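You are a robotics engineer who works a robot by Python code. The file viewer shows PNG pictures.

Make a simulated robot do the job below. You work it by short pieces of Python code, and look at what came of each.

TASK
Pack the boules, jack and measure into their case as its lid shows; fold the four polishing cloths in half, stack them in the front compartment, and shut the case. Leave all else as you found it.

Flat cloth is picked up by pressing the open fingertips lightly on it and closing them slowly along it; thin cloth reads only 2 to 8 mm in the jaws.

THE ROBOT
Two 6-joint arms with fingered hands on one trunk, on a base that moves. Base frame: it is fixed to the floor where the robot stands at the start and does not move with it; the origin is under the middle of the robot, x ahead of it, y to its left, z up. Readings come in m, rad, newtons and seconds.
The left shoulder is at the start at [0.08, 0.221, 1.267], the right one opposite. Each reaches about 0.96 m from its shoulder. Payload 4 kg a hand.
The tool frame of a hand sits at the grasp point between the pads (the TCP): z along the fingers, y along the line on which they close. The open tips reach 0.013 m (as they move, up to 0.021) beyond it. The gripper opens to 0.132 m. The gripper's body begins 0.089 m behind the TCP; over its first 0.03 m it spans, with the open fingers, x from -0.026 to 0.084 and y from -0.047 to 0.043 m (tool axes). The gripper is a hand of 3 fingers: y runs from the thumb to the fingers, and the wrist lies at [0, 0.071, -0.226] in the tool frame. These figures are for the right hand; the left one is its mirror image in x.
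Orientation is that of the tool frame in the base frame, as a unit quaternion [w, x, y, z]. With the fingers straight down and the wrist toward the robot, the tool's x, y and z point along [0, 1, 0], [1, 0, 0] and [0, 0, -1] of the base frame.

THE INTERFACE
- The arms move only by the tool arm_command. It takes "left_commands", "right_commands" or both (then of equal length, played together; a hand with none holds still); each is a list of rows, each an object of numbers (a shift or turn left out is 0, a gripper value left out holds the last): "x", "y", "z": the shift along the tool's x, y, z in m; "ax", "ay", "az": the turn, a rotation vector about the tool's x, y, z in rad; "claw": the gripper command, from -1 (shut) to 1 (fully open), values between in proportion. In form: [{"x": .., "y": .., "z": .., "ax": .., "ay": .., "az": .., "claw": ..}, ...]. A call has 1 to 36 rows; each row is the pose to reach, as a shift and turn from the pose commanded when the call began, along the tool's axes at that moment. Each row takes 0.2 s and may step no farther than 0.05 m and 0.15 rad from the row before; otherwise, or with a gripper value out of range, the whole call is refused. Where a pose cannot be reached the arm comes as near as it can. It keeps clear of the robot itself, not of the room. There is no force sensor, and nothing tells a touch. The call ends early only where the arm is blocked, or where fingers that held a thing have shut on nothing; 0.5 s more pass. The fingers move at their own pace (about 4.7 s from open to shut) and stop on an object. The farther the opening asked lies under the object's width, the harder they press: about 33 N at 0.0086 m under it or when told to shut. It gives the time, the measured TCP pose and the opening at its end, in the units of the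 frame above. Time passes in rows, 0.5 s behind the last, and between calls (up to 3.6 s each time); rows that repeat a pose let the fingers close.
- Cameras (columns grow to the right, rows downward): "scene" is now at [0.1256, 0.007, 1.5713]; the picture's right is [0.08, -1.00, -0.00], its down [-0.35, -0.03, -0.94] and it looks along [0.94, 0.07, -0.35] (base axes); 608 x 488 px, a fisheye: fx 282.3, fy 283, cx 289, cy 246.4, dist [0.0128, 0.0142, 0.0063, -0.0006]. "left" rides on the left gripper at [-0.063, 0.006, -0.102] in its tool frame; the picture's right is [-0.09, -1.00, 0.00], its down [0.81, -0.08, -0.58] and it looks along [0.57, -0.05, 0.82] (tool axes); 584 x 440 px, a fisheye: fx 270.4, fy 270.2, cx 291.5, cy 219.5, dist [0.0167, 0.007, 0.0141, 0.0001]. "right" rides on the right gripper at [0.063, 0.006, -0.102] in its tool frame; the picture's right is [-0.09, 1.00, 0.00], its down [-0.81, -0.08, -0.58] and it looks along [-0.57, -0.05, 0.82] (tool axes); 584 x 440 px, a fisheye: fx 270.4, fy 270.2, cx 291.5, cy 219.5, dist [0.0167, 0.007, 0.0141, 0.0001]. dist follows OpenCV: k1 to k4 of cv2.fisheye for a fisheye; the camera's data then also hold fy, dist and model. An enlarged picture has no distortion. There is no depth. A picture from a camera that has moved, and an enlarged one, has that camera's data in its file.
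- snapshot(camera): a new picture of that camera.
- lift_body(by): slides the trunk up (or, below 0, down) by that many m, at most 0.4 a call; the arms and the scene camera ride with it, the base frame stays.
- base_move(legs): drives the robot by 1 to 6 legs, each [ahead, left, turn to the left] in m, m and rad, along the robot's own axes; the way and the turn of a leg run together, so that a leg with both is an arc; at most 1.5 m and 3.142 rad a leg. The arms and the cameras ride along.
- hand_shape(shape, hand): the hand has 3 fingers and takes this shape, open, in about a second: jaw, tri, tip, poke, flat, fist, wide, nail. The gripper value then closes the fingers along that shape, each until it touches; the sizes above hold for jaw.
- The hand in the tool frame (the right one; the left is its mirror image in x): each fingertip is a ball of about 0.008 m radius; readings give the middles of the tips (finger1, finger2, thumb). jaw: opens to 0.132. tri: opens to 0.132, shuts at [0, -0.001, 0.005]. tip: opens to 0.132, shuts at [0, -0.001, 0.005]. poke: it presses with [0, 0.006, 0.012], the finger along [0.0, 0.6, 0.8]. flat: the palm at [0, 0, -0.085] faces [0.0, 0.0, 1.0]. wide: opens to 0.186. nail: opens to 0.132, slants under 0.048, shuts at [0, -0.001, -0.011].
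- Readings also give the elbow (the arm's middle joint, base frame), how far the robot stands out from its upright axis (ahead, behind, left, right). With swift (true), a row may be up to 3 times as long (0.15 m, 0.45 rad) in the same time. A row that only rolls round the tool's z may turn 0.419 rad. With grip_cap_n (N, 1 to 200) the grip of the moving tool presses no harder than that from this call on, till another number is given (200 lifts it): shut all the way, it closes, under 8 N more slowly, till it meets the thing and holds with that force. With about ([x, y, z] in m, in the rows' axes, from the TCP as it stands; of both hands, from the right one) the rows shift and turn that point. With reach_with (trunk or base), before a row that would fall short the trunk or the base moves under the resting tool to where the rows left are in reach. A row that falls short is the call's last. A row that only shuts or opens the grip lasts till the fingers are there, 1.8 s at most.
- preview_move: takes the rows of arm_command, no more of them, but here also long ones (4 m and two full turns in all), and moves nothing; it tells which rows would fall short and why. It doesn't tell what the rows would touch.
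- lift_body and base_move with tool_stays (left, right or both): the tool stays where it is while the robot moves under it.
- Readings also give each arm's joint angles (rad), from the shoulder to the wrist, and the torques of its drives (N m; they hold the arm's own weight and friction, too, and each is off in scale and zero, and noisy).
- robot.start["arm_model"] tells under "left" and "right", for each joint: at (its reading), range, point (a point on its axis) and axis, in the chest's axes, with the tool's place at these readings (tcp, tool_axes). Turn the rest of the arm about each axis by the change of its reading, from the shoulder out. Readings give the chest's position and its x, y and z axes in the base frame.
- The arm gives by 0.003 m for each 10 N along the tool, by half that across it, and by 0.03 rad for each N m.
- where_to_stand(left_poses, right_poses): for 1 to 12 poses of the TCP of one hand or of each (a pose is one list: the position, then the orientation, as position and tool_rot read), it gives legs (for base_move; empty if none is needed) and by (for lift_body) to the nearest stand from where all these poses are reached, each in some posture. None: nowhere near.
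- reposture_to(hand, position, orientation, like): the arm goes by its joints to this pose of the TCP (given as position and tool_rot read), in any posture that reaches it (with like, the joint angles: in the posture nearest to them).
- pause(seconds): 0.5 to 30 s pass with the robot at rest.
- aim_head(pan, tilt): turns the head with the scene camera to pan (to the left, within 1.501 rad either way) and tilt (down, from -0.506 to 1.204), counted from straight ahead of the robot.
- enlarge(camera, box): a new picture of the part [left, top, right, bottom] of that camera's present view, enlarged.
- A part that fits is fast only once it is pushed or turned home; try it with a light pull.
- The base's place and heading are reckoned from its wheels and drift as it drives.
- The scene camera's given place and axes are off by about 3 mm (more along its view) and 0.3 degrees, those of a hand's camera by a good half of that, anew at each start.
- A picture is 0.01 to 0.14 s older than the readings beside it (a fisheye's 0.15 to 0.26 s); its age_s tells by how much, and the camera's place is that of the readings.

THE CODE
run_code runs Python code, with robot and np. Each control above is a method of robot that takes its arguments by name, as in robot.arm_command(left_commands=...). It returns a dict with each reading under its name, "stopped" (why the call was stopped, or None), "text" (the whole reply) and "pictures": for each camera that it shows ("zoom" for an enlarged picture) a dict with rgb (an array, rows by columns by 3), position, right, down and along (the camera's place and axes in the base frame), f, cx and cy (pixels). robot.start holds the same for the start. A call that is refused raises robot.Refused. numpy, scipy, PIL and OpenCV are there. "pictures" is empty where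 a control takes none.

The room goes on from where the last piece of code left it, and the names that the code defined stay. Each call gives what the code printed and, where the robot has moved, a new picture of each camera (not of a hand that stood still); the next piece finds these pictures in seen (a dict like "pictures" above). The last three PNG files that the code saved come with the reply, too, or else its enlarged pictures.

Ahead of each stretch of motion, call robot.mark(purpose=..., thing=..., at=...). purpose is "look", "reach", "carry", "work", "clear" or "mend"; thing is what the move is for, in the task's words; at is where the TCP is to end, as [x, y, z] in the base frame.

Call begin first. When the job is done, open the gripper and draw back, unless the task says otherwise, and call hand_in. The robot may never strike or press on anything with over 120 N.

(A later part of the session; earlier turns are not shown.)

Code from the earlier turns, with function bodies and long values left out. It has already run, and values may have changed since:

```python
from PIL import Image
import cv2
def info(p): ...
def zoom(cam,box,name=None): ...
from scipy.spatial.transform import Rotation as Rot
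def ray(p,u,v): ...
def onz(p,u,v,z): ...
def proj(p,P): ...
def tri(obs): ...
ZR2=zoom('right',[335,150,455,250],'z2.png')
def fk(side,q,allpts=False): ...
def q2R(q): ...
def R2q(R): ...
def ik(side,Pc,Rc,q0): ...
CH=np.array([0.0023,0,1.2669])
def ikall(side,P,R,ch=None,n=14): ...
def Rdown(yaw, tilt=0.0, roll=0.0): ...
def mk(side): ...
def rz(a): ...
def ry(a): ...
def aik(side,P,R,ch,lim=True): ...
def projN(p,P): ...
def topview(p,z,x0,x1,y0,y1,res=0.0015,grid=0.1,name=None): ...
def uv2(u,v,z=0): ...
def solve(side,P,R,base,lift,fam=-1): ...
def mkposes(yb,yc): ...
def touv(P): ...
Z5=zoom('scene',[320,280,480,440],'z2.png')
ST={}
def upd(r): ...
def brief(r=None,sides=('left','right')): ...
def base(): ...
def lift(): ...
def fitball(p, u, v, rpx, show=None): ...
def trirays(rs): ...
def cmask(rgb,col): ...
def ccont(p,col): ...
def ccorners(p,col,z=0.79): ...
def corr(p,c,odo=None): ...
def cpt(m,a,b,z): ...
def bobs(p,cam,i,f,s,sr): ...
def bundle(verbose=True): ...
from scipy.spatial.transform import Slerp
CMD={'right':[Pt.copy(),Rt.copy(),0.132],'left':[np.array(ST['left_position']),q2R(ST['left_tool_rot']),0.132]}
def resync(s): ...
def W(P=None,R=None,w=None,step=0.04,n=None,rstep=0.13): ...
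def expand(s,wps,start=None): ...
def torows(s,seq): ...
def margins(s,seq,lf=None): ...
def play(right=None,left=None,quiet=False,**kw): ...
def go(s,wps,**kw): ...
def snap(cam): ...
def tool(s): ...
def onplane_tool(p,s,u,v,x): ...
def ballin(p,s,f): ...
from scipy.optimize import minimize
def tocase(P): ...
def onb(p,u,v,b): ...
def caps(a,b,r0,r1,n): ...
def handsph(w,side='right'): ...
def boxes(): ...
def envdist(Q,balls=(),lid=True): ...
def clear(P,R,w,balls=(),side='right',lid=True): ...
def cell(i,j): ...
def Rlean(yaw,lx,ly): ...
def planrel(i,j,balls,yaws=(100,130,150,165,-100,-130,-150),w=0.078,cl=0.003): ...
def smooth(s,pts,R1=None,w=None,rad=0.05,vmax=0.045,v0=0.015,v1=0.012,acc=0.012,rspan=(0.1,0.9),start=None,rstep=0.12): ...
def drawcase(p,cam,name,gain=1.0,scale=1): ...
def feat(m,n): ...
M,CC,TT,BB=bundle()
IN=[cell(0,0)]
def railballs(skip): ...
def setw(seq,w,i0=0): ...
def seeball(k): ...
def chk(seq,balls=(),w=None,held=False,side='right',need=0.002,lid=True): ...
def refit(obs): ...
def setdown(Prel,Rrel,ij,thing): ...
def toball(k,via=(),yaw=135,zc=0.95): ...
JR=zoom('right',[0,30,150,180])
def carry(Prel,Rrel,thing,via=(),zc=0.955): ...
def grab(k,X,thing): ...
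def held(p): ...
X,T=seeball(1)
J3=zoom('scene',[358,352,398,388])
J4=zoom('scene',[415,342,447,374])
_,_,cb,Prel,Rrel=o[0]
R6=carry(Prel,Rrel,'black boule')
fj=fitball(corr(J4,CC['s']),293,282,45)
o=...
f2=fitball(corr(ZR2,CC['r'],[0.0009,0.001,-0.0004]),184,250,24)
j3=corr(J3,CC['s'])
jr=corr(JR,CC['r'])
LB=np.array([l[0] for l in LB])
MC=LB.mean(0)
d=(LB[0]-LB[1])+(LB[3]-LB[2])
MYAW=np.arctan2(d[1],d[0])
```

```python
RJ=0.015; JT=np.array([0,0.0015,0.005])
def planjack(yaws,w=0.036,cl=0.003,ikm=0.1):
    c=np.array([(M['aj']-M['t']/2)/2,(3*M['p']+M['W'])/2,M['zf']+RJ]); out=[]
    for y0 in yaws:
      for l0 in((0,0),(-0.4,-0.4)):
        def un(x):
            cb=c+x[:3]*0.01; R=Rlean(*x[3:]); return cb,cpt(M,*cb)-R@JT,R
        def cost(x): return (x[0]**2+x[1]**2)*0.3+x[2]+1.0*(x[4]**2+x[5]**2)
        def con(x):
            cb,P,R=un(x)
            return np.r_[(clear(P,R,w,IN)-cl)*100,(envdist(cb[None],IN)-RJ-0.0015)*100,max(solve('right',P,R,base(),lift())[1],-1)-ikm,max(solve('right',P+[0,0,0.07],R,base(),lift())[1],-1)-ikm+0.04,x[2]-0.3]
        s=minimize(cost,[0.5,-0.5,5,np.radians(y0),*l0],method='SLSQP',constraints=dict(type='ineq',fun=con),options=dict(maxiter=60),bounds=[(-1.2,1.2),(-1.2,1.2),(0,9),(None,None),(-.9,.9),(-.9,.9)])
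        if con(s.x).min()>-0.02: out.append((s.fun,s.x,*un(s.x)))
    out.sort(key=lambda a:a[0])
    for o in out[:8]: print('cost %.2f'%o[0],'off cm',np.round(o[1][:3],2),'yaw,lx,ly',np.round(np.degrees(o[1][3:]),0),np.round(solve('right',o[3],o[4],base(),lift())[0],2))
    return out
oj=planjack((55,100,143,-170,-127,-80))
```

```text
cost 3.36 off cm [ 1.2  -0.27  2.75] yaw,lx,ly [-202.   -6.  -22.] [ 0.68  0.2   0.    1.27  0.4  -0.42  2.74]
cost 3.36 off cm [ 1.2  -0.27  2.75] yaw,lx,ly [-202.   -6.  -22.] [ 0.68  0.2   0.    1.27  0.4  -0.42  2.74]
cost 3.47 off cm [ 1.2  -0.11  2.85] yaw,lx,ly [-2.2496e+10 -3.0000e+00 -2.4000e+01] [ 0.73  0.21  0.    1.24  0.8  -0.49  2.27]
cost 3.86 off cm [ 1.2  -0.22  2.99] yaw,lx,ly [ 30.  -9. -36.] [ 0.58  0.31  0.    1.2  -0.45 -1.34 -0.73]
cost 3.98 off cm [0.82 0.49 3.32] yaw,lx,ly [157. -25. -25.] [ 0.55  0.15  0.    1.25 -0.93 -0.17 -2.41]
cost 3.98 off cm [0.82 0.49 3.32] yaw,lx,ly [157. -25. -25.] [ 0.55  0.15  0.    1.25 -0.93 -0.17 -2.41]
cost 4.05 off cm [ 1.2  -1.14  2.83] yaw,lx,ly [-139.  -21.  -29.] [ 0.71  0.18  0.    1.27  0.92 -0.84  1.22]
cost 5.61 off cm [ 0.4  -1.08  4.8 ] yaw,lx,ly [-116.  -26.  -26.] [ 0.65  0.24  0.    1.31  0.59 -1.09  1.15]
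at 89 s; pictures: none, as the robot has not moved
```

```python
def fkb(side,q):
    P,Mx=fk(side,q); b=base(); Rb=rz(b[2]); U,_,Vt=np.linalg.svd(Mx)
    return Rb@(P+CH+[0,0,lift()])+[b[0],b[1],0],Rb@(U@Vt)
def sst(t): t=np.clip(t,0,1); return t*t*(3-2*t)
def resample(dense,pstep=0.045,rstep=0.14):
    T=[0]
    for (P0,R0_,_),(P1,R1,_) in zip(dense[:-1],dense[1:]):
        T.append(T[-1]+max(np.linalg.norm(P1-P0)/pstep,np.linalg.norm(Rot.from_matrix(R0_.T@R1).as_rotvec())/rstep,1e-9))
    T=np.array(T); n=int(np.ceil(T[-1])); sl=Slerp(T,Rot.from_matrix([d[1] for d in dense])); Ps=np.array([d[0] for d in dense]); out=[]
    for t in np.linspace(0,T[-1],n+1)[1:]:
        t=min(t,T[-1]); out.append((np.array([np.interp(t,T,Ps[:,k]) for k in range(3)]),sl(t).as_matrix(),dense[min(np.searchsorted(T,t),len(T)-1)][2]))
    return out
def jpath(side,A,B,w,arm=(0,1),roll=(0,1),bump=0.0):
    qa=solve(side,*A,base(),lift())[0]; qb=solve(side,*B,base(),lift())[0]; d=[]
    ea=A[0]-fkb(side,qa)[0]; eb=B[0]-fkb(side,qb)[0]
    for t in np.linspace(0,1,120):
        f=np.full(7,sst((t-arm[0])/(arm[1]-arm[0]))); f[4:6]=t; f[6]=np.clip((t-roll[0])/(roll[1]-roll[0]),0,1)
        P,R=fkb(side,qa+(qb-qa)*f); d.append((P+ea*(1-t)+eb*t+[0,0,bump*np.sin(np.pi*t)],R,w))
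    d[0]=(A[0],A[1],w); d[-1]=(B[0],B[1],w); return d,qa,qb
JP=np.array([0.4496,-0.5421,0.817]); print(tocase(JP))
for yaw in(-120,-135,-150,-165):
    for ly in(0,-10):
        R=Rlean(np.radians(yaw),0,np.radians(ly)); print(yaw,ly,round(clear(JP-R@JT,R,0.05,IN).min(),4),[ (np.round(q,2).tolist(),round(float(m),2)) for q,m in[solve('right',JP+[0,0,z],R,base(),lift()) for z in(0,0.12)]])
```

```text
[0.3701 0.2219 0.817 ]
-120 0 0.0087 [([1.27, -0.05, 0.0, 1.58, 0.61, -1.91, 1.08], 0.1), ([1.27, -0.04, 0.0, 1.92, 0.72, -2.19, 1.32], -0.18)]
-120 -10 0.0181 [([1.37, -0.08, 0.0, 1.6, 0.71, -1.9, 0.93], 0.11), ([1.37, -0.08, 0.0, 1.94, 0.83, -2.15, 1.2], -0.14)]
-135 0 -0.002 [([1.29, -0.09, 0.0, 1.63, 0.67, -1.77, 1.28], 0.24), ([1.29, -0.08, 0.0, 1.97, 0.74, -2.04, 1.52], -0.03)]
-135 -10 0.0075 [([1.39, -0.12, 0.0, 1.63, 0.79, -1.77, 1.13], 0.24), ([1.39, -0.12, 0.0, 1.98, 0.88, -2.0, 1.4], 0.0)]
-150 0 -0.0096 [([1.3, -0.14, 0.0, 1.68, 0.7, -1.61, 1.48], 0.4), ([1.3, -0.13, 0.0, 2.02, 0.74, -1.87, 1.71], 0.13)]
-150 -10 0.0001 [([1.41, -0.17, 0.0, 1.66, 0.85, -1.62, 1.32], 0.39), ([1.41, -0.17, 0.0, 2.02, 0.89, -1.84, 1.59], 0.16)]
-165 0 -0.0134 [([1.3, -0.19, 0.0, 1.72, 0.7, -1.44, 1.68], 0.57), ([1.3, -0.18, 0.0, 2.06, 0.7, -1.71, 1.9], 0.3)]
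-165 -10 -0.0036 [([1.42, -0.22, 0.0, 1.7, 0.87, -1.45, 1.51], 0.45), ([1.42, -0.22, 0.0, 2.06, 0.87, -1.67, 1.78], 0.33)]
at 89 s; pictures: none, as the robot has not moved
```

```python
for yaw in(-105,-115,-125):
    for rl in(10,20):
        R=Rdown(np.radians(yaw),0,np.radians(rl)); print(yaw,rl,round(clear(JP-R@JT,R,0.05,IN).min(),4),[ (np.round(q,2).tolist(),round(float(m),2)) for q,m in[solve('right',JP+[0,0,z],R,base(),lift()) for z in(0,0.06,0.12)]])
```

```text
-105 10 0.0302 [([1.32, -0.08, 0.0, 1.61, 0.58, -1.97, 0.72], 0.04), ([1.32, -0.09, 0.0, 1.79, 0.63, -2.11, 0.83], -0.11), ([1.32, -0.07, 0.0, 1.95, 0.71, -2.25, 0.97], -0.24)]
-105 20 0.0352 [([1.41, -0.13, 0.0, 1.63, 0.66, -1.92, 0.55], 0.09), ([1.41, -0.15, 0.0, 1.82, 0.71, -2.05, 0.67], -0.05), ([1.41, -0.13, 0.0, 1.98, 0.78, -2.18, 0.81], -0.18)]
-115 10 0.0204 [([1.33, -0.11, 0.0, 1.64, 0.64, -1.88, 0.86], 0.13), ([1.33, -0.12, 0.0, 1.83, 0.68, -2.02, 0.98], -0.01), ([1.33, -0.1, 0.0, 1.98, 0.74, -2.15, 1.11], -0.14)]
-115 20 0.0278 [([1.41, -0.18, 0.0, 1.68, 0.71, -1.81, 0.69], 0.2), ([1.41, -0.19, 0.0, 1.86, 0.74, -1.94, 0.81], 0.07), ([1.41, -0.18, 0.0, 2.03, 0.8, -2.07, 0.95], -0.06)]
-125 10 0.0114 [([1.33, -0.15, 0.0, 1.68, 0.68, -1.77, 1.0], 0.23), ([1.33, -0.16, 0.0, 1.86, 0.71, -1.91, 1.12], 0.1), ([1.33, -0.14, 0.0, 2.02, 0.76, -2.04, 1.24], -0.03)]
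-125 20 0.0178 [([1.4, -0.23, 0.0, 1.72, 0.75, -1.69, 0.82], 0.32), ([1.4, -0.24, 0.0, 1.91, 0.77, -1.81, 0.94], 0.2), ([1.4, -0.23, 0.0, 2.07, 0.81, -1.94, 1.07], 0.07)]
at 89 s; pictures: none, as the robot has not moved
```

```python
Rj=Rdown(np.radians(-128),0,np.radians(15)); Pj=JP-Rj@JT
P0,R0_,w0=CMD['right']
A=(P0+[-0.005,0,0.07],R0_); A2_=(P0+[-0.04,0,0.115],R0_); B=(Pj+[-0.02,0.01,0.105],Rj)
d,qa,qb=jpath('right',A2_,B,0.052,arm=(0,0.75),bump=0.03); print(qa,qb)
first=smooth('right',[A[0],A2_[0]],v0=0.012,v1=0.03,rad=0.03)
seq=first+resample(d)+smooth('right',[Pj+[-0.004,0.002,0.045]],start=(B[0],B[1],0.052),v0=0.025,v1=0.01)
for i,(P,R,w) in enumerate(seq): print(i,P,round(clear(P,R,w,IN).min(),3),round(float(solve('right',P,R,base(),lift())[1]),2),np.round(solve('right',P,R,base(),lift())[0],2))
```

```text
[ 0.5238  0.1535  0.      1.7973 -0.3141 -1.4517 -2.9828] [ 1.4163 -0.2522  0.      2.0782  0.7697 -1.9577  1.1346]
0 [ 0.6914 -0.493   0.8648] 0.001 0.16 [ 0.49  0.22  0.    1.41 -0.36 -1.16 -2.85]
1 [ 0.6899 -0.493   0.8859] 0.01 0.13 [ 0.49  0.22  0.    1.48 -0.35 -1.22 -2.87]
2 [ 0.6852 -0.493   0.9143] 0.029 0.1 [ 0.5   0.21  0.    1.57 -0.34 -1.3  -2.9 ]
3 [ 0.6695 -0.493   0.9443] 0.052 0.06 [ 0.51  0.18  0.    1.7  -0.32 -1.39 -2.95]
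4 [ 0.6524 -0.493   0.9664] 0.072 0.02 [ 0.52  0.15  0.    1.8  -0.31 -1.45 -2.98]
5 [ 0.6577 -0.4776  0.9651] 0.07 0.14 [ 0.53  0.15  0.    1.81 -0.28 -1.47 -2.86]
6 [ 0.661  -0.4658  0.9647] 0.069 0.26 [ 0.54  0.15  0.    1.82 -0.25 -1.49 -2.74]
7 [ 0.6626 -0.4574  0.965 ] 0.068 0.38 [ 0.56  0.14  0.    1.83 -0.22 -1.52 -2.63]
8 [ 0.6631 -0.452   0.9659] 0.069 0.47 [ 0.58  0.13  0.    1.84 -0.19 -1.54 -2.51]
9 [ 0.6627 -0.4492  0.9673] 0.07 0.45 [ 0.61  0.12  0.    1.85 -0.16 -1.56 -2.4 ]
10 [ 0.6615 -0.4487  0.9691] 0.071 0.43 [ 0.64  0.11  0.    1.87 -0.13 -1.58 -2.3 ]
11 [ 0.6596 -0.4504  0.9713] 0.072 0.41 [ 0.67  0.1   0.    1.88 -0.11 -1.6  -2.19]
12 [ 0.6569 -0.4539  0.9736] 0.074 0.39 [ 0.71  0.08  0.    1.9  -0.08 -1.61 -2.09]
13 [ 0.6536 -0.4591  0.9762] 0.076 0.38 [ 0.74  0.07  0.    1.91 -0.05 -1.63 -1.99]
14 [ 0.6495 -0.4656  0.9788] 0.079 0.36 [ 0.78  0.05  0.    1.93 -0.03 -1.65 -1.89]
15 [ 0.6446 -0.4733  0.9814] 0.083 0.34 [ 0.82  0.03  0.    1.94  0.   -1.67 -1.79]
16 [ 0.6389 -0.482   0.984 ] 0.088 0.33 [ 0.86  0.02  0.    1.96  0.03 -1.68 -1.69]
17 [ 0.6323 -0.4915  0.9865] 0.094 0.31 [ 0.91 -0.    0.    1.98  0.05 -1.7  -1.59]
18 [ 0.6249 -0.5016  0.9888] 0.097 0.29 [ 0.95 -0.02  0.    1.99  0.08 -1.71 -1.49]
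19 [ 0.6165 -0.512   0.9908] 0.089 0.28 [ 0.99 -0.04  0.    2.01  0.1  -1.73 -1.39]
20 [ 0.6073 -0.5227  0.9926] 0.083 0.27 [ 1.03 -0.06  0.    2.02  0.13 -1.74 -1.29]
21 [ 0.5972 -0.5333  0.994 ] 0.08 0.25 [ 1.07 -0.08  0.    2.04  0.16 -1.76 -1.19]
22 [ 0.5864 -0.5437  0.9951] 0.077 0.24 [ 1.11 -0.1   0.    2.05  0.18 -1.77 -1.09]
23 [ 0.5748 -0.5537  0.9957] 0.075 0.23 [ 1.15 -0.11  0.    2.07  0.21 -1.78 -0.99]
24 [ 0.5626 -0.5631  0.9958] 0.073 0.21 [ 1.19 -0.13  0.    2.08  0.24 -1.79 -0.89]
25 [ 0.5499 -0.5718  0.9954] 0.071 0.2 [ 1.23 -0.15  0.    2.09  0.26 -1.81 -0.79]
26 [ 0.537  -0.5796  0.9945] 0.069 0.19 [ 1.27 -0.17  0.    2.1   0.29 -1.82 -0.68]
27 [ 0.524  -0.5863  0.9929] 0.068 0.18 [ 1.3  -0.18  0.    2.11  0.32 -1.83 -0.57]
28 [ 0.5111 -0.5919  0.9907] 0.067 0.17 [ 1.33 -0.2   0.    2.12  0.35 -1.84 -0.46]
29 [ 0.4987 -0.5961  0.9879] 0.067 0.16 [ 1.36 -0.21  0.    2.13  0.38 -1.85 -0.35]
30 [ 0.4872 -0.5988  0.9843] 0.068 0.15 [ 1.38 -0.22  0.    2.13  0.41 -1.86 -0.23]
31 [ 0.477  -0.5999  0.98  ] 0.069 0.14 [ 1.4  -0.23  0.    2.13  0.45 -1.87 -0.11]
32 [ 0.4687 -0.5993  0.975 ] 0.069 0.13 [ 1.42 -0.24  0.    2.13  0.48 -1.88  0.02]
33 [ 0.4631 -0.5967  0.9692] 0.067 0.12 [ 1.42 -0.24  0.    2.13  0.52 -1.89  0.16]
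34 [ 0.4584 -0.5923  0.9629] 0.064 0.11 [ 1.42 -0.24  0.    2.12  0.55 -1.9   0.3 ]
35 [ 0.4534 -0.586   0.9562] 0.062 0.1 [ 1.42 -0.24  0.    2.12  0.59 -1.91  0.44]
36 [ 0.4485 -0.5781  0.9494] 0.059 0.09 [ 1.42 -0.25  0.    2.11  0.63 -1.92  0.58]
37 [ 0.4435 -0.5684  0.9427] 0.057 0.08 [ 1.42 -0.25  0.    2.1   0.66 -1.93  0.72]
38 [ 0.4387 -0.5571  0.9366] 0.055 0.07 [ 1.42 -0.25  0.    2.09  0.7  -1.94  0.86]
39 [ 0.434  -0.5443  0.9312] 0.054 0.06 [ 1.42 -0.25  0.    2.09  0.74 -1.95  0.99]
40 [ 0.4295 -0.5301  0.9268] 0.053 0.05 [ 1.42 -0.25  0.    2.08  0.77 -1.96  1.13]
41 [ 0.4362 -0.5335  0.9016] 0.036 0.11 [ 1.4  -0.25  0.    2.    0.75 -1.89  1.1 ]
42 [ 0.4421 -0.5364  0.8798] 0.026 0.17 [ 1.38 -0.24  0.    1.93  0.74 -1.84  1.06]
43 [ 0.4455 -0.5381  0.8668] 0.02 0.2 [ 1.37 -0.23  0.    1.88  0.73 -1.8   1.04]
at 89 s; pictures: none, as the robot has not moved
```

```python
print('chair',tri([(Z5,290,335),(jr,537,42)]))
A2_=(P0+[-0.012,0,0.092],R0_)
d,qa,qb=jpath('right',A2_,B,0.052,arm=(0,0.75),bump=0.03)
first=smooth('right',[P0+[0.002,0,0.05],A2_[0]],v0=0.012,v1=0.03,rad=0.03)
seq=first+resample(d)+smooth('right',[Pj+[-0.004,0.002,0.045]],start=(B[0],B[1],0.052),v0=0.025,v1=0.01)
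chk(seq[:3],IN[:-1],need=0.002); chk(seq[3:],IN,need=0.015)
robot.mark(purpose="reach", thing="jack", at=Pj.tolist())
r=play(right=seq[:20]+seq[20:])
R10=snap('right'); p=corr(R10,CC['r']); u,v=proj(p,JP); print(u,v)
K1=zoom('right',[int(u-45),int(v-45),int(u+45),int(v+45)]); k1=corr(K1,CC['r']); uu,vv=proj(k1,JP)
f3=fitball(k1,uu,vv,0.015/np.linalg.norm(JP-k1['position'])*k1['f'],'z1.png'); print(trirays([fj,f3]),f3[0]+f3[1]*RJ/np.sin(f3[2]))
```

```text
chair (array([ 0.1534, -0.5053,  0.4149]), [0.0023, 0.0023])
rows 3  min clearance 0.0095 (row 0.0)  ik margin 0.10
rows 40  min clearance 0.0204 (row 39.0)  ik margin 0.05
right t 97.5 pos [0.4485, -0.5812, 0.9505] err mm [ 0.1 -0.4  0.7] ang [ 0.    -0.001 -0.003] w 0.0519 q [1.421, -0.253, 0.0, 2.121, 0.623, -1.915, 0.576] chest z 1.467
right t 99.3 pos [0.4457, -0.5387, 0.8668] err mm [ 0.2 -0.6 -0. ] ang [-0.001 -0.005 -0.   ] w 0.0519 q [1.374, -0.232, 0.0, 1.89, 0.733, -1.81, 1.047] chest z 1.467
294.38794549271984 171.22181261321427
(array([ 0.4507, -0.5434,  0.814 ]), [0.0005, 0.0005], [0.0148, 0.0155]) [ 0.4518 -0.5438  0.8198]
at 99 s; pictures: scene, right, z1.png
```

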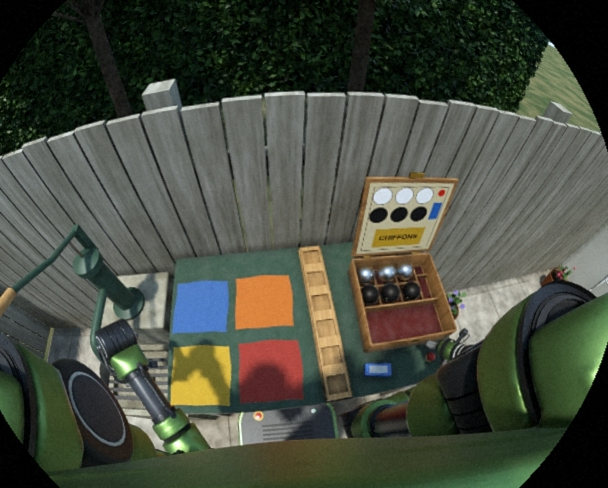

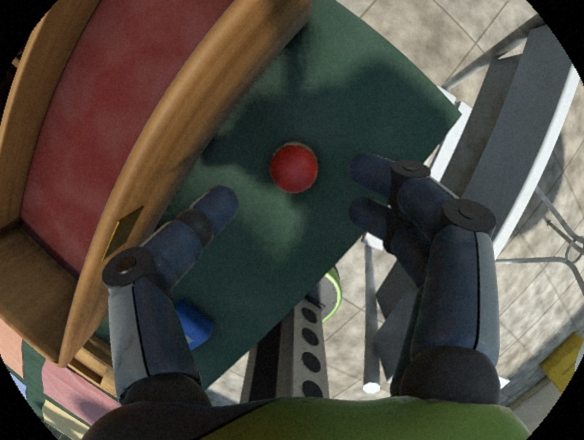

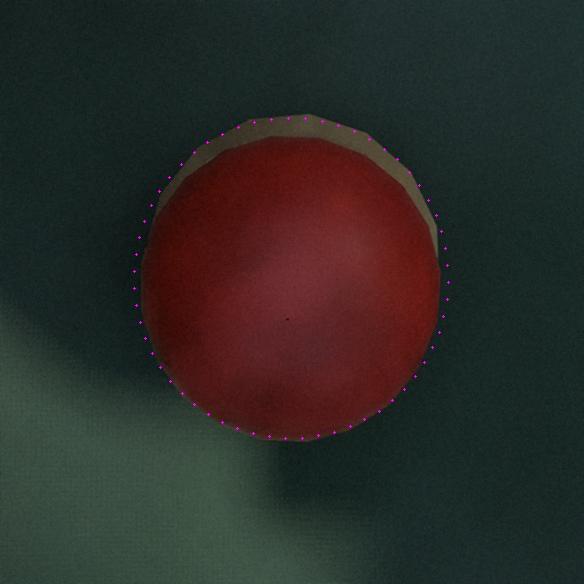

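```python
o,d=ray(k1,291,289); a=np.arccos(d@ray(k1,141,289)[1]); print(o+d*RJ/np.sin(a),trirays([fj,(o,d,a)]))
JP=o+d*(0.8158-o[2])/d[2]; print(JP)
Pj=JP-Rj@np.array([0,0.001,0.0045])
seq=smooth('right',[Pj],w=0.046,vmax=0.018,v0=0.01,v1=0.005,acc=0.004); chk(seq,IN,need=0.008)
r=play(right=seq+[(Pj,Rj,0.0)],grip_cap_n=12); print(r['right_fingertips'])
R11=snap('right'); p=corr(R11,CC['r'])
Image.fromarray(cv2.resize(np.clip(R11['rgb']*1.4,0,255).astype(np.uint8),None,fx=2,fy=2,interpolation=cv2.INTER_CUBIC)).save('z1.png')
```

```text
[ 0.4504 -0.5424  0.8127] (array([ 0.4503, -0.5429,  0.815 ]), [0.0004, 0.0004], [0.0148, 0.0148])
[ 0.4507 -0.5428  0.8158]
rows 5  min clearance 0.0114 (row 4.0)  ik margin 0.23
right t 102.4 pos [0.4507, -0.5411, 0.8204] err mm [0.3 0.2 0.3] ang [ 0.    -0.003  0.   ] w 0.0228 q [1.361, -0.211, 0.0, 1.737, 0.717, -1.702, 0.965] chest z 1.467
[[0.0124, 0.019, 0.0052], [-0.0123, 0.0192, 0.0043], [0.0002, -0.0189, 0.0035]]
at 102 s; pictures: scene, right, z1.png
```

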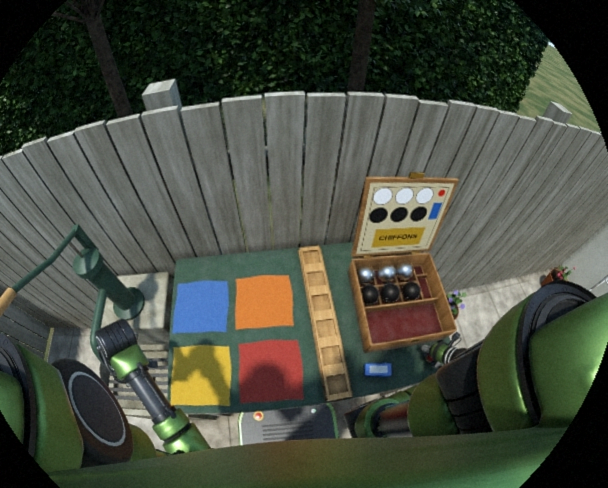

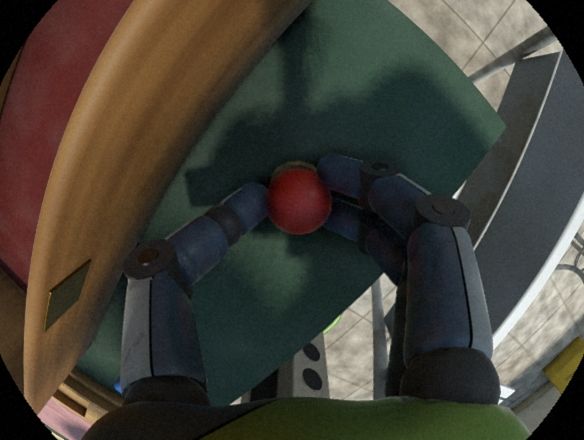

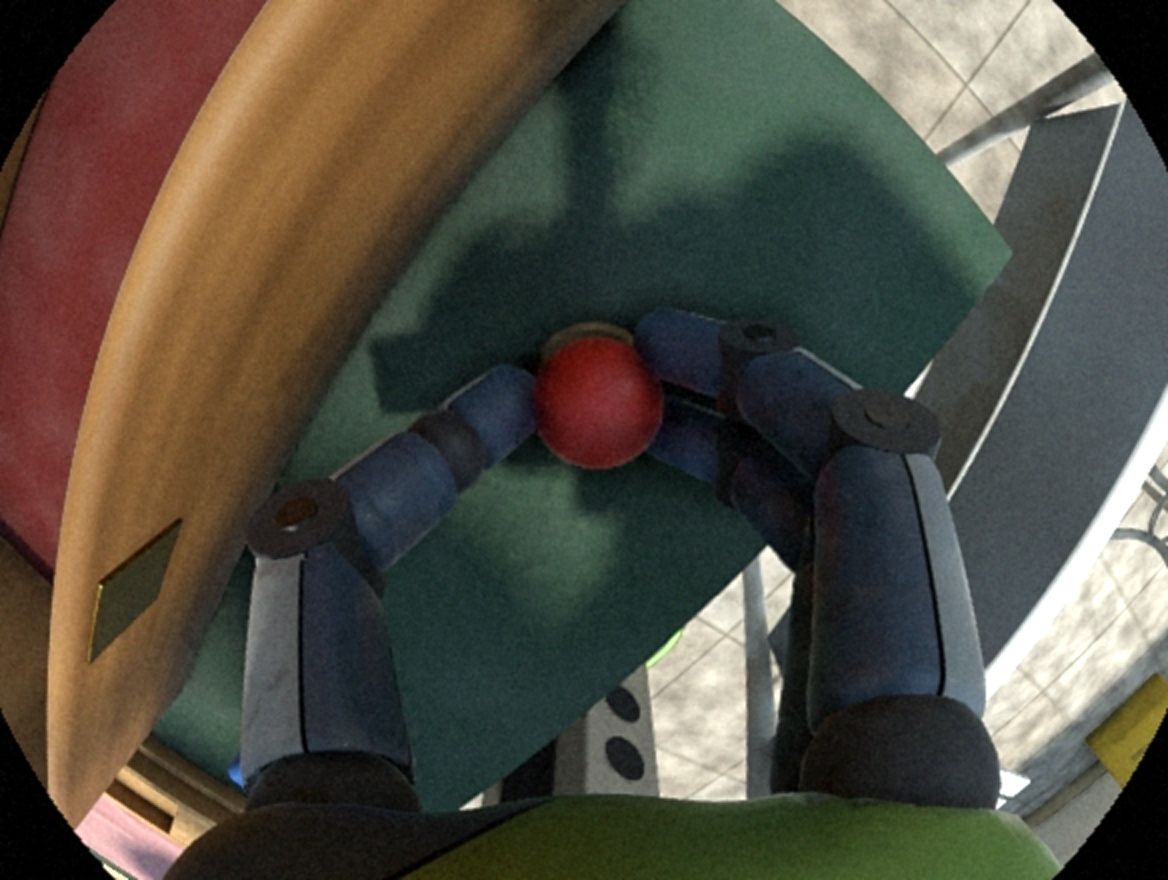

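```python
for n,u,v,x in[('thumb knuckle',148,257,0.010),('thumb mid',223,223,0.004),('f1 knuckle',443,207,0.022),('f1 distal',378,166,0.021)]: print(n,onplane_tool(p,'right',u,v,x))
TK={0.023:onplane_tool(p,'right',148,257,0.010),0.063:np.array([0,-0.0586,-0.047]),0.098:np.array([0,-0.061,-0.049]),0.132:np.array([0,-0.059,-0.048])}
FK_={0.023:onplane_tool(p,'right',443,207,0.022),0.063:np.array([0,0.0538,-0.0483]),0.098:np.array([0,0.058,-0.05]),0.132:np.array([0,0.057,-0.05])}
FD={0.023:onplane_tool(p,'right',378,166,0.021),0.063:np.array([0,0.0517,-0.014]),0.098:np.array([0,0.063,-0.017]),0.132:np.array([0,0.07,-0.018])}
def itp(T,w):
    ks=sorted(T)
    if w<ks[0]: return T[ks[0]]+(T[ks[1]]-T[ks[0]])*(w-ks[0])/(ks[1]-ks[0])
    return np.array([np.interp(w,ks,[T[k][i] for k in ks]) for i in range(3)])
def handsph(w,side='right'):
    h=w/2+0.008; S=[]; tk=itp(TK,w)*[0,1,1]
    S+=caps((0,-h,0.004),tk,0.008,0.0115,9)+caps(tk,(0,-0.026,-0.089),0.0115,0.013,6)
    for x in(0.012,-0.012):
        dj=itp(FD,w)*[0,1,1]+[x,0,0]; kn=itp(FK_,w)*[0,1,1]+[x,0,0]
        S+=caps((x,h,0.005),dj,0.008,0.0095,4)+caps(dj,kn,0.0095,0.0115,6)+caps(kn,(x,0.025,-0.089),0.0115,0.013,6)
    for x in np.linspace(-0.012,0.070,6):
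        for y in np.linspace(-0.033,0.029,4):
            for z in(-0.103,-0.125): S.append([x,y,z,0.015])
    S+=caps((0,0,-0.14),(0,0.071,-0.226),0.045,0.055,4)
    S=np.array(S)
    if side=='left': S[:,0]*=-1
    return S
f=fitball(p,299,200,32); P,R=tool('right'); print(R.T@(f[0]+f[1]*RJ/np.sin(f[2])-P))
JT=np.array([0,0.0015,0.0045])
oj=planjack((-202,-170,-140),w=0.034)
```

```text
thumb knuckle [ 0.01   -0.0476 -0.0421]
thumb mid [ 0.004  -0.0274 -0.017 ]
f1 knuckle [ 0.022   0.0438 -0.0435]
f1 distal [ 0.021   0.0329 -0.0126]
[-0.0017  0.0022  0.0039]
cost 3.26 off cm [ 1.13 -0.16  2.74] yaw,lx,ly [-202.   -7.  -20.] [ 0.66  0.22  0.    1.26  0.28 -0.43  2.84]
cost 3.27 off cm [ 1.13 -0.16  2.74] yaw,lx,ly [-202.   -7.  -20.] [ 0.66  0.22  0.    1.26  0.28 -0.43  2.84]
cost 3.27 off cm [ 1.13 -0.16  2.74] yaw,lx,ly [-202.   -7.  -20.] [ 0.66  0.22  0.    1.26  0.28 -0.43  2.84]
cost 3.27 off cm [ 1.13 -0.16  2.74] yaw,lx,ly [-202.   -7.  -20.] [ 0.66  0.22  0.    1.26  0.28 -0.43  2.84]
cost 3.81 off cm [ 1.2  -0.83  2.98] yaw,lx,ly [-152.   -6.  -25.] [ 0.78  0.27  0.    1.18  1.02 -0.93  1.48]
cost 3.96 off cm [0.8  0.55 3.28] yaw,lx,ly [-203.  -26.  -25.] [ 0.55  0.15  0.    1.24 -0.99 -0.17 -2.37]
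at 102 s; pictures: none, as the robot has not moved
```

```python
_,_,cb,Prel,Rrel=oj[0]
P0=CMD['right'][0]; Pab=Prel+[-0.004,0,0.06]
seq=smooth('right',[P0+[-0.012,0,0.06],[0.46,-0.545,0.935],[Pab[0]-0.05,Pab[1],0.94],Pab],Rrel,rspan=(0.1,0.85),rad=0.04)
print(Prel); print(np.array([solve('right',P,R,base(),lift())[0] for P,R,w in seq]).round(2))
chk(seq,IN,w=0.023,need=0.012)
robot.mark(purpose="carry", thing="jack", at=Prel.tolist())
r=play(right=seq); R6=snap('right'); drawcase(R6,'r','z3.png',1.5,2)
```

```text
[ 0.7874 -0.5517  0.8537]
[[ 1.37 -0.21  0.    1.79  0.72 -1.75  0.99]
 [ 1.39 -0.22  0.    1.89  0.74 -1.81  1.05]
 [ 1.39 -0.22  0.    1.99  0.8  -1.83  1.22]
 [ 1.35 -0.21  0.    2.03  0.84 -1.77  1.38]
 [ 1.29 -0.2   0.    2.03  0.86 -1.66  1.52]
 [ 1.22 -0.19  0.    2.01  0.85 -1.54  1.64]
 [ 1.17 -0.18  0.    1.99  0.84 -1.42  1.76]
 [ 1.11 -0.16  0.    1.97  0.81 -1.29  1.89]
 [ 1.05 -0.15  0.    1.95  0.77 -1.18  2.02]
 [ 0.98 -0.12  0.    1.92  0.71 -1.06  2.17]
 [ 0.92 -0.09  0.    1.89  0.62 -0.95  2.33]
 [ 0.85 -0.05  0.    1.84  0.51 -0.85  2.52]
 [ 0.78  0.01  0.    1.76  0.35 -0.76  2.75]
 [ 0.72  0.09  0.    1.65  0.25 -0.7   2.88]
 [ 0.69  0.15  0.    1.54  0.22 -0.65  2.91]
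 [ 0.67  0.19  0.    1.47  0.21 -0.61  2.93]]
rows 16  min clearance 0.0212 (row 0.0)  ik margin 0.08
right t 106.6 pos [0.7838, -0.5522, 0.913] err mm [ 0.4 -0.5 -0.7] ang [-0.003  0.002 -0.001] w 0.0228 q [0.663, 0.178, 0.0, 1.491, 0.202, -0.621, 2.934] chest z 1.467
at 107 s; pictures: scene, right, z3.png
```

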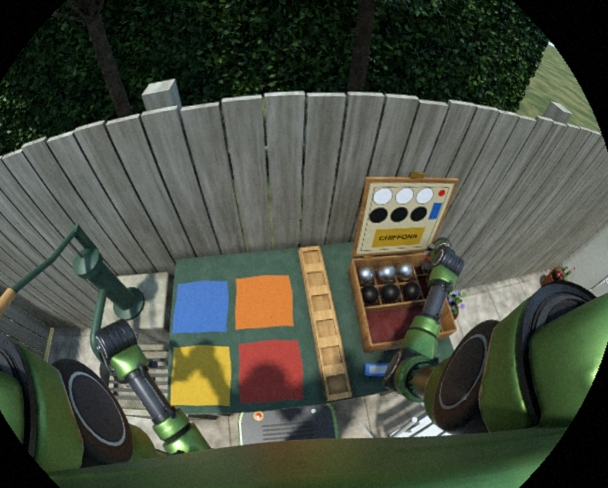

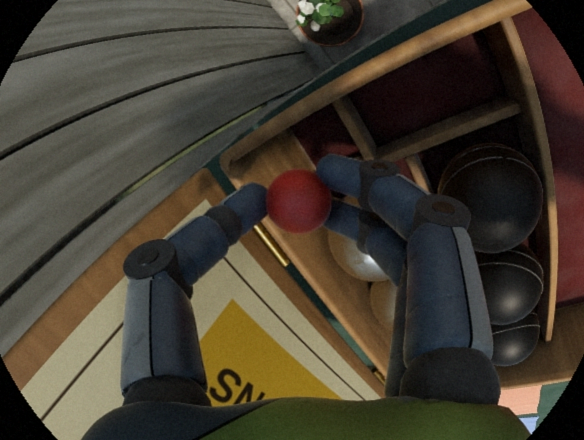

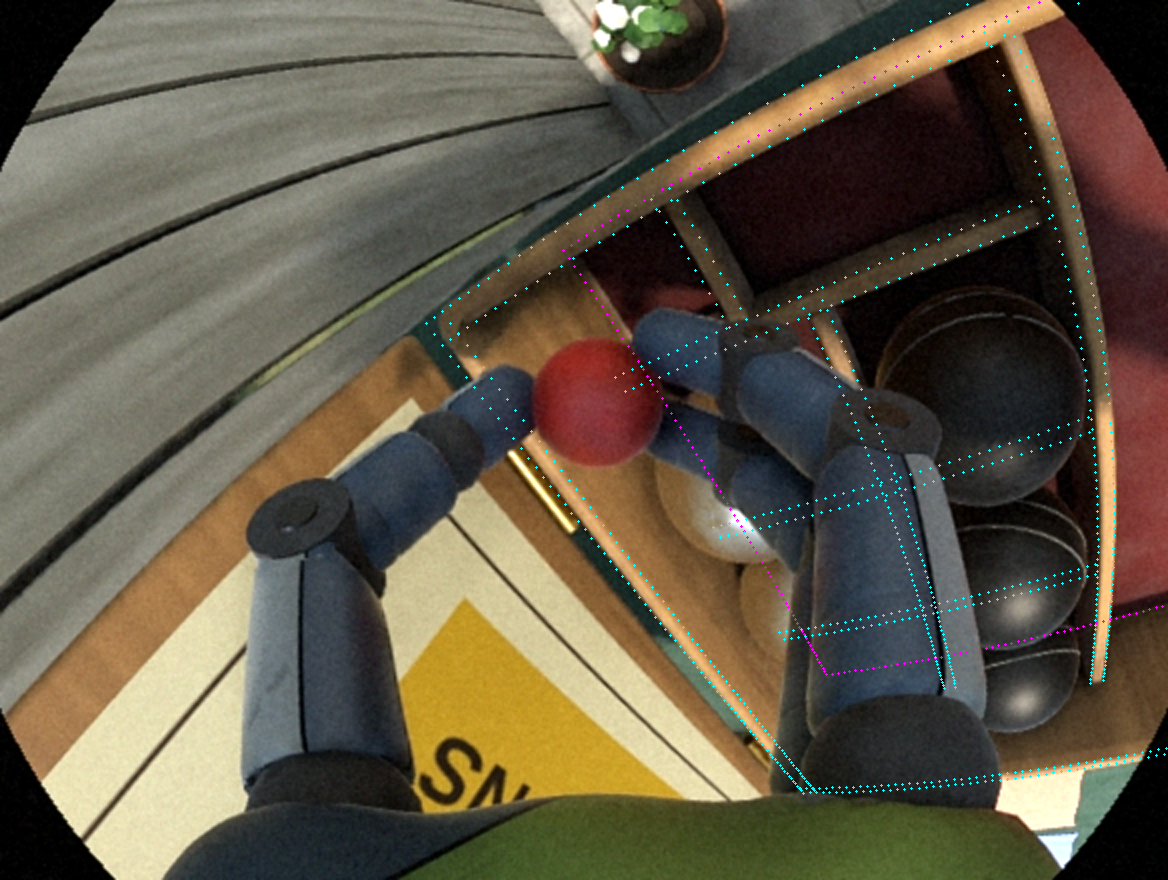

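```python
seq=smooth('right',[Prel],vmax=0.018,v0=0.012,v1=0.004,acc=0.004); chk(seq,IN,w=0.023)
r=play(right=seq); R12=snap('right')
robot.mark(purpose="clear", thing="jack", at=Prel.tolist())
r=go('right',[W(w=0.033,n=1)])
Image.fromarray(np.clip(R12['rgb']*1.5,0,255).astype(np.uint8)).save('z1.png'); Image.fromarray(np.clip(snap('right')['rgb']*1.5,0,255).astype(np.uint8)).save('z2.png')
```

```text
rows 5  min clearance 0.0036 (row 4.0)  ik margin 0.09
right t 108.1 pos [0.7877, -0.552, 0.8538] err mm [ 0.3 -0.3  0.1] ang [-0.003  0.002 -0.001] w 0.0228 q [0.66, 0.206, 0.0, 1.281, 0.267, -0.443, 2.859] chest z 1.467
right t 109.5 pos [0.7875, -0.5519, 0.8542] err mm [ 0.1 -0.2  0.5] ang [-0.003  0.002 -0.001] w 0.0314 q [0.658, 0.206, 0.0, 1.281, 0.265, -0.443, 2.859] chest z 1.467
at 110 s; pictures: scene, right, z1.png, z2.png
```

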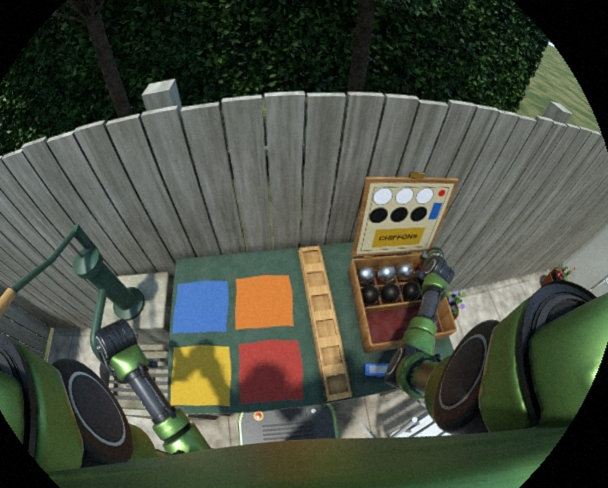

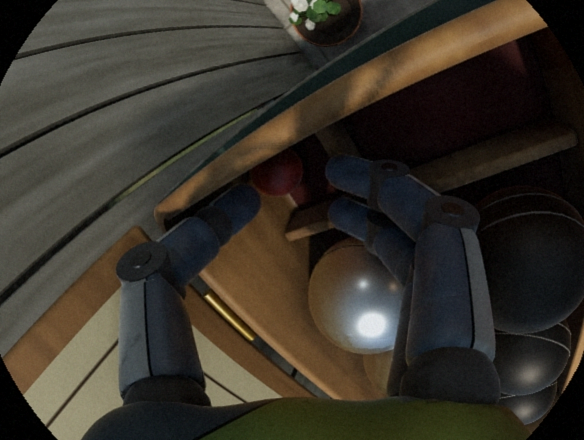

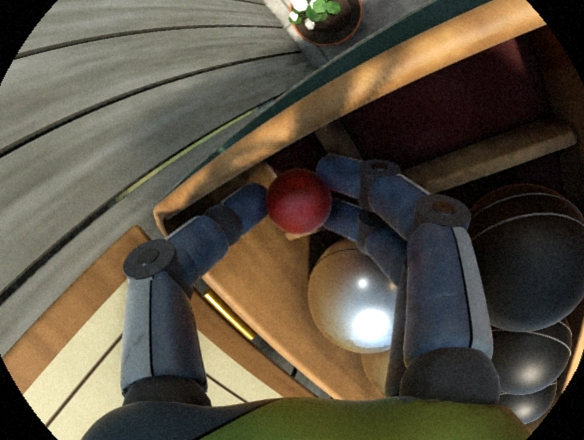

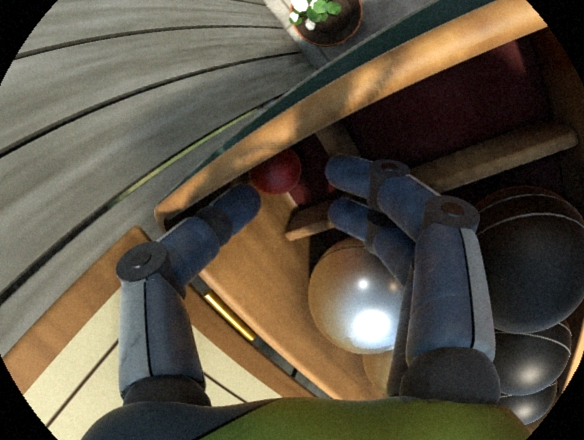

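```python
MC=np.array([0.4158,-0.3468,0.810]); MY=np.radians(88.9-180)
Rm0=rz(MY-np.pi/2)   # measure frame: y along its length (towards the pair), z up
mpts=np.array([[x,y,z] for x in(-0.018,0,0.018) for y in(-0.042,-0.02,0,0.02,0.042) for z in(-0.007,0.007)])
for rl in(0,8,12,16,20):
    R=Rdown(MY,0,np.radians(rl))
    print(rl,[[round(float(solve('right',MC+[0,0,z],R,base(),lf)[1]),2) for z in(0.008,0.05,0.1)] for lf in(0.2,0.25,0.3)],round(clear(MC+[0,0,0.008],R,0.11,IN).min(),3))
Pc=cpt(M,0.11,0.28,0.85)
for lf in(0.2,0.25,0.3): print(lf,[solve('right',Pc,Rdown(M['th']+np.pi,t,np.radians(12)),base(),lf) for t in(0,0.13,-0.13)])
```

```text
0 [[0.09, -0.01, -0.13], [0.21, 0.11, -0.01], [0.33, 0.23, 0.11]] 0.019
8 [[0.14, 0.05, -0.07], [0.26, 0.16, 0.05], [0.37, 0.27, 0.16]] 0.028
12 [[0.16, 0.07, -0.05], [0.27, 0.18, 0.07], [0.39, 0.29, 0.18]] 0.032
16 [[0.17, 0.08, -0.03], [0.28, 0.19, 0.08], [0.39, 0.3, 0.19]] 0.037
20 [[0.17, 0.08, -0.02], [0.28, 0.19, 0.08], [0.39, 0.3, 0.19]] 0.043
0.2 [(array([ 0.7275,  0.2115,  0.    ,  1.3574,  0.3814, -0.9354,  2.2274]), np.float64(0.7745490945965363)), (array([ 0.7693,  0.1555,  0.    ,  1.3986,  0.5383, -0.8542,  2.1151]), np.float64(0.8868233246675326)), (array([ 0.6879,  0.2753,  0.    ,  1.2912,  0.2524, -1.0159,  2.3098]), np.float64(0.6921298626908547))]
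0.25 [(array([ 0.7275,  0.2404,  0.    ,  1.1701,  0.4354, -0.7898,  2.1446]), np.float64(0.8573536282341201)), (array([ 0.7693,  0.1858,  0.    ,  1.2106,  0.6246, -0.7222,  1.9931]), np.float64(1.0089146732681538)), (array([ 0.6879,  0.306 ,  0.    ,  1.0991,  0.2838, -0.8602,  2.2569]), np.float64(0.7450757700577744))]
0.3 [(array([ 0.7275,  0.3034,  0.    ,  0.9246,  0.535 , -0.6281,  2.014 ]), np.float64(0.8896571865951599)), (array([ 0.7693,  0.2486,  0.    ,  0.9684,  0.7763, -0.5844,  1.8027]), np.float64(0.9334438595224226)), (array([ 0.6879,  0.3759,  0.    ,  0.8379,  0.3451, -0.6781,  2.1719]), np.float64(0.8029690121484294))]
at 110 s; pictures: none, as the robot has not moved
```

```python
Rm=Rdown(MY,0,np.radians(8)); Pm=np.array([MC[0],MC[1],0.8135])-Rm@np.array([0,0,0.0045])
mloc=(MC+mpts@Rm0.T-Pm)@Rm     # points of the measure (3 mm radius) in the tool frame
def planm(mloc):
    mc=mloc.mean(0)
    def un(x):
        R=rz(M['th']+np.pi-MY)@Rm; ax=rz(M['th'])
        R=Rot.from_rotvec(ax@np.array([x[3],x[4],0])).as_matrix()@R
        return cpt(M,0.110+x[0]*0.01,0.2803+x[1]*0.01,0.8166+x[2]*0.01)-R@mc,R
    def con(x):
        P,R=un(x)
        return np.r_[(clear(P,R,0.097,IN)-0.0025)*100,(clear(P,R,0.087,IN)-0.0025)*100,(envdist(tocase(P+mloc@R.T),IN)-0.003-0.003)*100]
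    s=minimize(lambda x:x[2]+3*x[0]**2+3*x[1]**2+3*x[3]**2+2*x[4]**2,[0,0,4,0,0],method='SLSQP',constraints=dict(type='ineq',fun=con))
    print(np.round(s.x[:3],2),np.degrees(s.x[3:]).round(1),con(s.x).min()); return un(s.x)
Prel_m,Rrel_m=planm(mloc)
P0,R0_,w0=CMD['right']
Rmid=Rdown(np.radians(-125),0,np.radians(8))
s1=smooth('right',[P0+[-0.012,0,0.09],[0.50,-0.38,0.94],[0.43,-0.35,0.915]],Rmid,rspan=(0.15,1.0),v0=0.012,v1=0.03)
s1=setw(s1,0.11,3)
s2=smooth('right',[Pm+[-0.003,0,0.07],Pm+[-0.002,0,0.04]],Rm,start=s1[-1],v0=0.025,v1=0.012,rspan=(0,1))
seq=s1+s2; print(margins('right',seq).round(2))
chk(seq[:3],IN,need=0.002); chk(seq[3:],IN,need=0.012)
robot.mark(purpose="reach", thing="measure", at=Pm.tolist())
r=play(right=seq); R13=snap('right')
I=cv2.resize(np.clip(R13['rgb']*1.4,0,255).astype(np.uint8),None,fx=2,fy=2,interpolation=cv2.INTER_CUBIC)
for X in LB: u,v=(proj(corr(R13,CC['r']),X)+0.5)*2-0.5; cv2.circle(I,(int(round(u)),int(round(v))),2,(255,0,0),-1)
Image.fromarray(I).save('z1.png')
```

```text
[-0.01  0.    2.74] [6.2 8.1] -1.2095754085839072e-10
[0.13 0.1  0.11 0.26 0.42 0.56 0.59 0.54 0.49 0.44 0.39 0.35 0.31 0.28 0.27 0.29 0.22 0.16 0.11 0.07 0.05]
rows 3  min clearance 0.0057 (row 0.0)  ik margin 0.10
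rows 18  min clearance 0.0144 (row 11.5)  ik margin 0.05
right t 114.3 pos [0.5262, -0.3962, 0.9405] err mm [113.  -49.4  82.5] ang [-0.038  0.052  0.888] w 0.1103 q [0.836, -0.401, 0.0, 2.225, 0.738, -1.484, 1.812] chest z 1.467
STOPPED None t: 114.3
left_position: [0.3535, 0.3895, 0.9646]
left_tool_rot: [-0.023, 0.63, 0.736, 0.246]
left_grip_width: 0.1319
left_shape: jaw
left_fingertips: [[-0.0122, 0.074, 0.0046], [0.0124, 0.0739, 0.0047], [0.0001, -0.0751, 0.0048]]
left_joint angles: [0.576, -0.384, 0.0, 2.304, -0.511, -2.007, -0.651]
left_joint torques: [0.09, 1.51, 0.18, 6.95, -0.36, 0.05, 0.1]
left_elbow: [0.108, 0.084, 1.105]
right_position: [0.5262, -0.3962, 0.9405]
right_tool_rot: [-0.011, 0.894, -0.438, 0.088]
right_grip_width: 0.1103
right_shape: jaw
right_fingertips: [[0.0123, 0.0627, 0.0056], [-0.0118, 0.0634, 0.0053],
Traceback (most recent call last):
  File "code57", line 23, in <module>
    r=play(right=seq); R13=snap('right')
  File "code21", line 34, in play
    print('STOPPED',r['stopped'],r['text'][:600]); raise RuntimeError('stopped')
                                                   ^^^^^^^^^^^^^^^^^^^^^^^^^^^^^
RuntimeError: stopped
at 114 s; pictures: scene, right
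```

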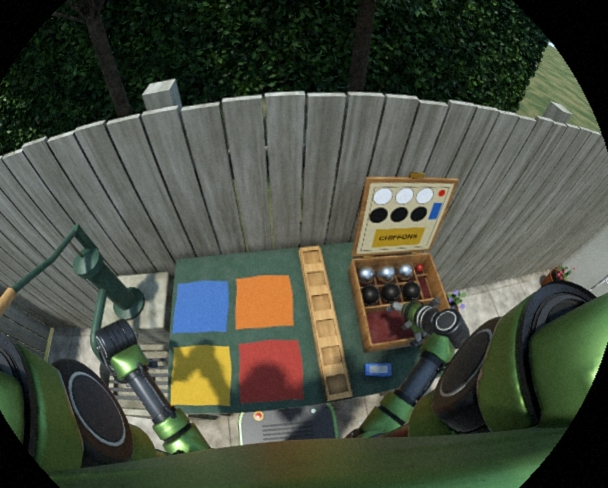

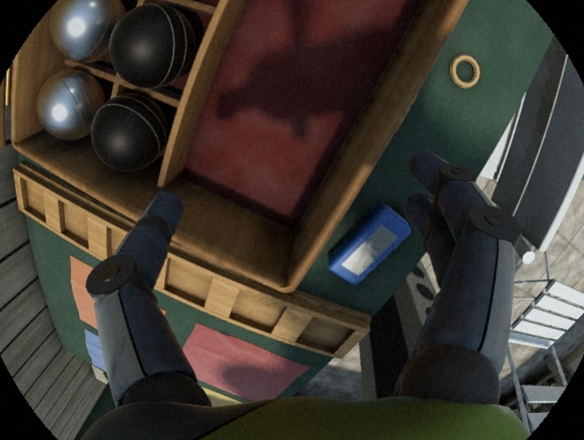

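```python
print({k:v for k,v in ST.items() if k.startswith('right') or k in('stopped',)}); print(ST.keys())
resync('right')
i=int(np.argmin([np.linalg.norm(P-CMD['right'][0]) for P,_,_ in seq])); print(i)
print(np.array([solve('right',P,R,base(),lift())[0] for P,R,w in seq[i-2:]]).round(2))
pv=robot.preview_move(right_commands=torows('right',seq[i+1:])); print(pv['text'])
```

```text
{'stopped': None, 'right_position': [0.5262, -0.3962, 0.9405], 'right_tool_rot': [-0.011, 0.894, -0.438, 0.088], 'right_grip_width': 0.1103, 'right_shape': 'jaw', 'right_fingertips': [[0.0123, 0.0627, 0.0056], [-0.0118, 0.0634, 0.0053], [0.0, -0.0633, 0.0039]], 'right_joint angles': [0.836, -0.401, 0.0, 2.225, 0.738, -1.484, 1.812], 'right_joint torques': [2.4, 1.39, 1.65, 8.38, 0.9, 0.12, 0.07], 'right_elbow': [0.168, -0.212, 1.107], "right joints allow a turn about the tool's z of": [0.0, -0.698], 'right hand out of reach, approached as far as the arm can': "row 13 (row 13: the arm would meet the robot's body; short by 0.035 m and 0.122 rad)"}
dict_keys(['stopped', 't', 'left_position', 'left_tool_rot', 'left_grip_width', 'left_shape', 'left_fingertips', 'left_joint angles', 'left_joint torques', 'left_elbow', 'right_position', 'right_tool_rot', 'right_grip_width', 'right_shape', 'right_fingertips', 'right_joint angles', 'right_joint torques', 'right_elbow', 'trunk travel left (down, up)', 'robot x, y, heading', 'stands out', 'chest position', 'chest axes', 'head pan, tilt', "right joints allow a turn about the tool's z of", 'right hand out of reach, approached as far as the arm can'])
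11
[[ 0.82 -0.29  0.    2.12  0.71 -1.31  2.  ]
 [ 0.83 -0.34  0.    2.17  0.73 -1.4   1.9 ]
 [ 0.84 -0.4   0.    2.22  0.74 -1.49  1.8 ]
 [ 0.86 -0.46  0.    2.26  0.74 -1.56  1.69]
 [ 0.89 -0.55  0.    2.29  0.73 -1.62  1.55]
 [ 0.94 -0.62  0.    2.3   0.71 -1.65  1.42]
 [ 0.98 -0.62  0.    2.26  0.71 -1.72  1.3 ]
 [ 0.99 -0.6   0.    2.23  0.7  -1.79  1.19]
 [ 1.   -0.58  0.    2.2   0.68 -1.84  1.1 ]
 [ 1.   -0.57  0.    2.17  0.66 -1.9   1.01]
 [ 0.99 -0.54  0.    2.13  0.63 -1.94  0.92]
 [ 0.98 -0.52  0.    2.08  0.6  -1.96  0.84]]
right hand would fall short: row 1, 2, 3, 4, 5, 6, 7, 8, 9 (row 1: the arm would meet the robot's body; short by 0.035 m and 0.122 rad; the last pose is in reach with the trunk moved by 0.1 m; with reach_with the robot looks for a place from which the rows are in reach)
right fingertips at the last pose, as now bent (base frame): [[0.424, -0.41, 0.854], [0.401, -0.41, 0.851], [0.415, -0.283, 0.853]]
at 114 s; pictures: scene
```

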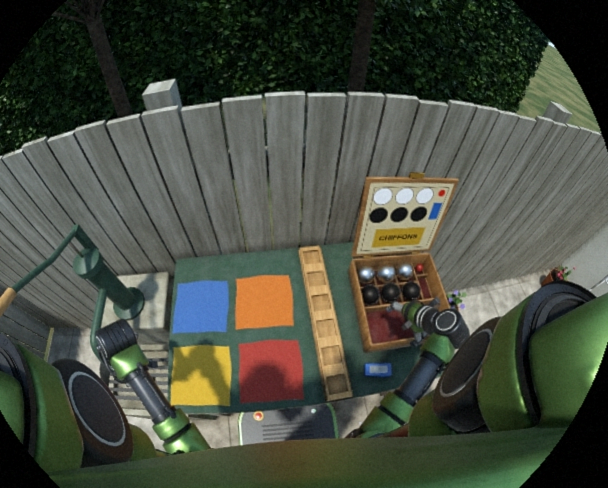

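```python
def prev(right=None,left=None):
    seqs={s:q for s,q in(('right',right),('left',left)) if q}
    N=max(len(q) for q in seqs.values())
    for s in seqs: seqs[s]=seqs[s]+[seqs[s][-1]]*(N-len(seqs[s]))
    idx=np.unique(np.linspace(0,N-1,min(N,36)).round().astype(int))
    t=robot.preview_move(**{s+'_commands':torows(s,[q[i] for i in idx]) for s,q in seqs.items()})['text']
    ok='fall short' not in t
    if not ok: print(t)
    return ok
for lf in(0.27,0.3): print(lf,[np.round(solve('right',P,R,base(),lf)[0],2).tolist() for P,R in[(Pm,Rm),(Pm+[0,0,0.05],Rm),(Pm+[0,0,0.1],Rm),(Prel_m,Rrel_m)]])
robot.mark(purpose="reach", thing="measure", at=Pm.tolist())
r=upd(robot.lift_body(by=0.1,tool_stays='right')); brief(); resync('right'); resync('left')
seq=smooth('right',[[0.43,-0.352,0.925],Pm+[-0.002,0,0.04]],Rm,rspan=(0,0.9),v0=0.015,v1=0.012)
chk(seq,IN,need=0.012); print(prev(right=seq))
```

```text
0.27 [[0.97, -0.44, 0.0, 1.7, 0.56, -1.71, 0.67], [0.97, -0.49, 0.0, 1.88, 0.58, -1.82, 0.75], [0.97, -0.52, 0.0, 2.05, 0.6, -1.93, 0.83], [0.75, 0.43, 0.0, 0.87, 0.45, -0.9, 2.18]]
0.3 [[0.97, -0.41, 0.0, 1.58, 0.56, -1.64, 0.63], [0.97, -0.46, 0.0, 1.78, 0.57, -1.75, 0.7], [0.97, -0.5, 0.0, 1.95, 0.58, -1.87, 0.78], [0.75, 0.49, 0.0, 0.67, 0.5, -0.78, 2.1]]
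t 115.0 stopped None base [0.1388, -0.0739, 0.158] chest [0.142, -0.0765, 1.4728]
left [0.3528, 0.3898, 0.9703] [-0.023, 0.63, 0.736, 0.246] w 0.1319 q [0.579, -0.384, 0.0, 2.304, -0.511, -2.007, -0.653]
right [0.5257, -0.3961, 0.94] [-0.011, 0.894, -0.439, 0.088] w 0.1103 q [0.838, -0.405, 0.0, 2.208, 0.74, -1.468, 1.799]
rows 9  min clearance 0.0225 (row 4.5)  ik margin 0.03
right hand would fall short: row 1, 2, 3, 4, 5, 6, 7, 8, 9 (row 1: the arm would meet the robot's body; short by 0.02 m and 0.087 rad; the last pose is in reach with the trunk moved by 0.1 m; with reach_with the robot looks for a place from which the rows are in reach)
right fingertips at the last pose, as now bent (base frame): [[0.425, -0.411, 0.855], [0.401, -0.41, 0.851], [0.415, -0.284, 0.854]]
False
at 115 s; pictures: scene, left
```

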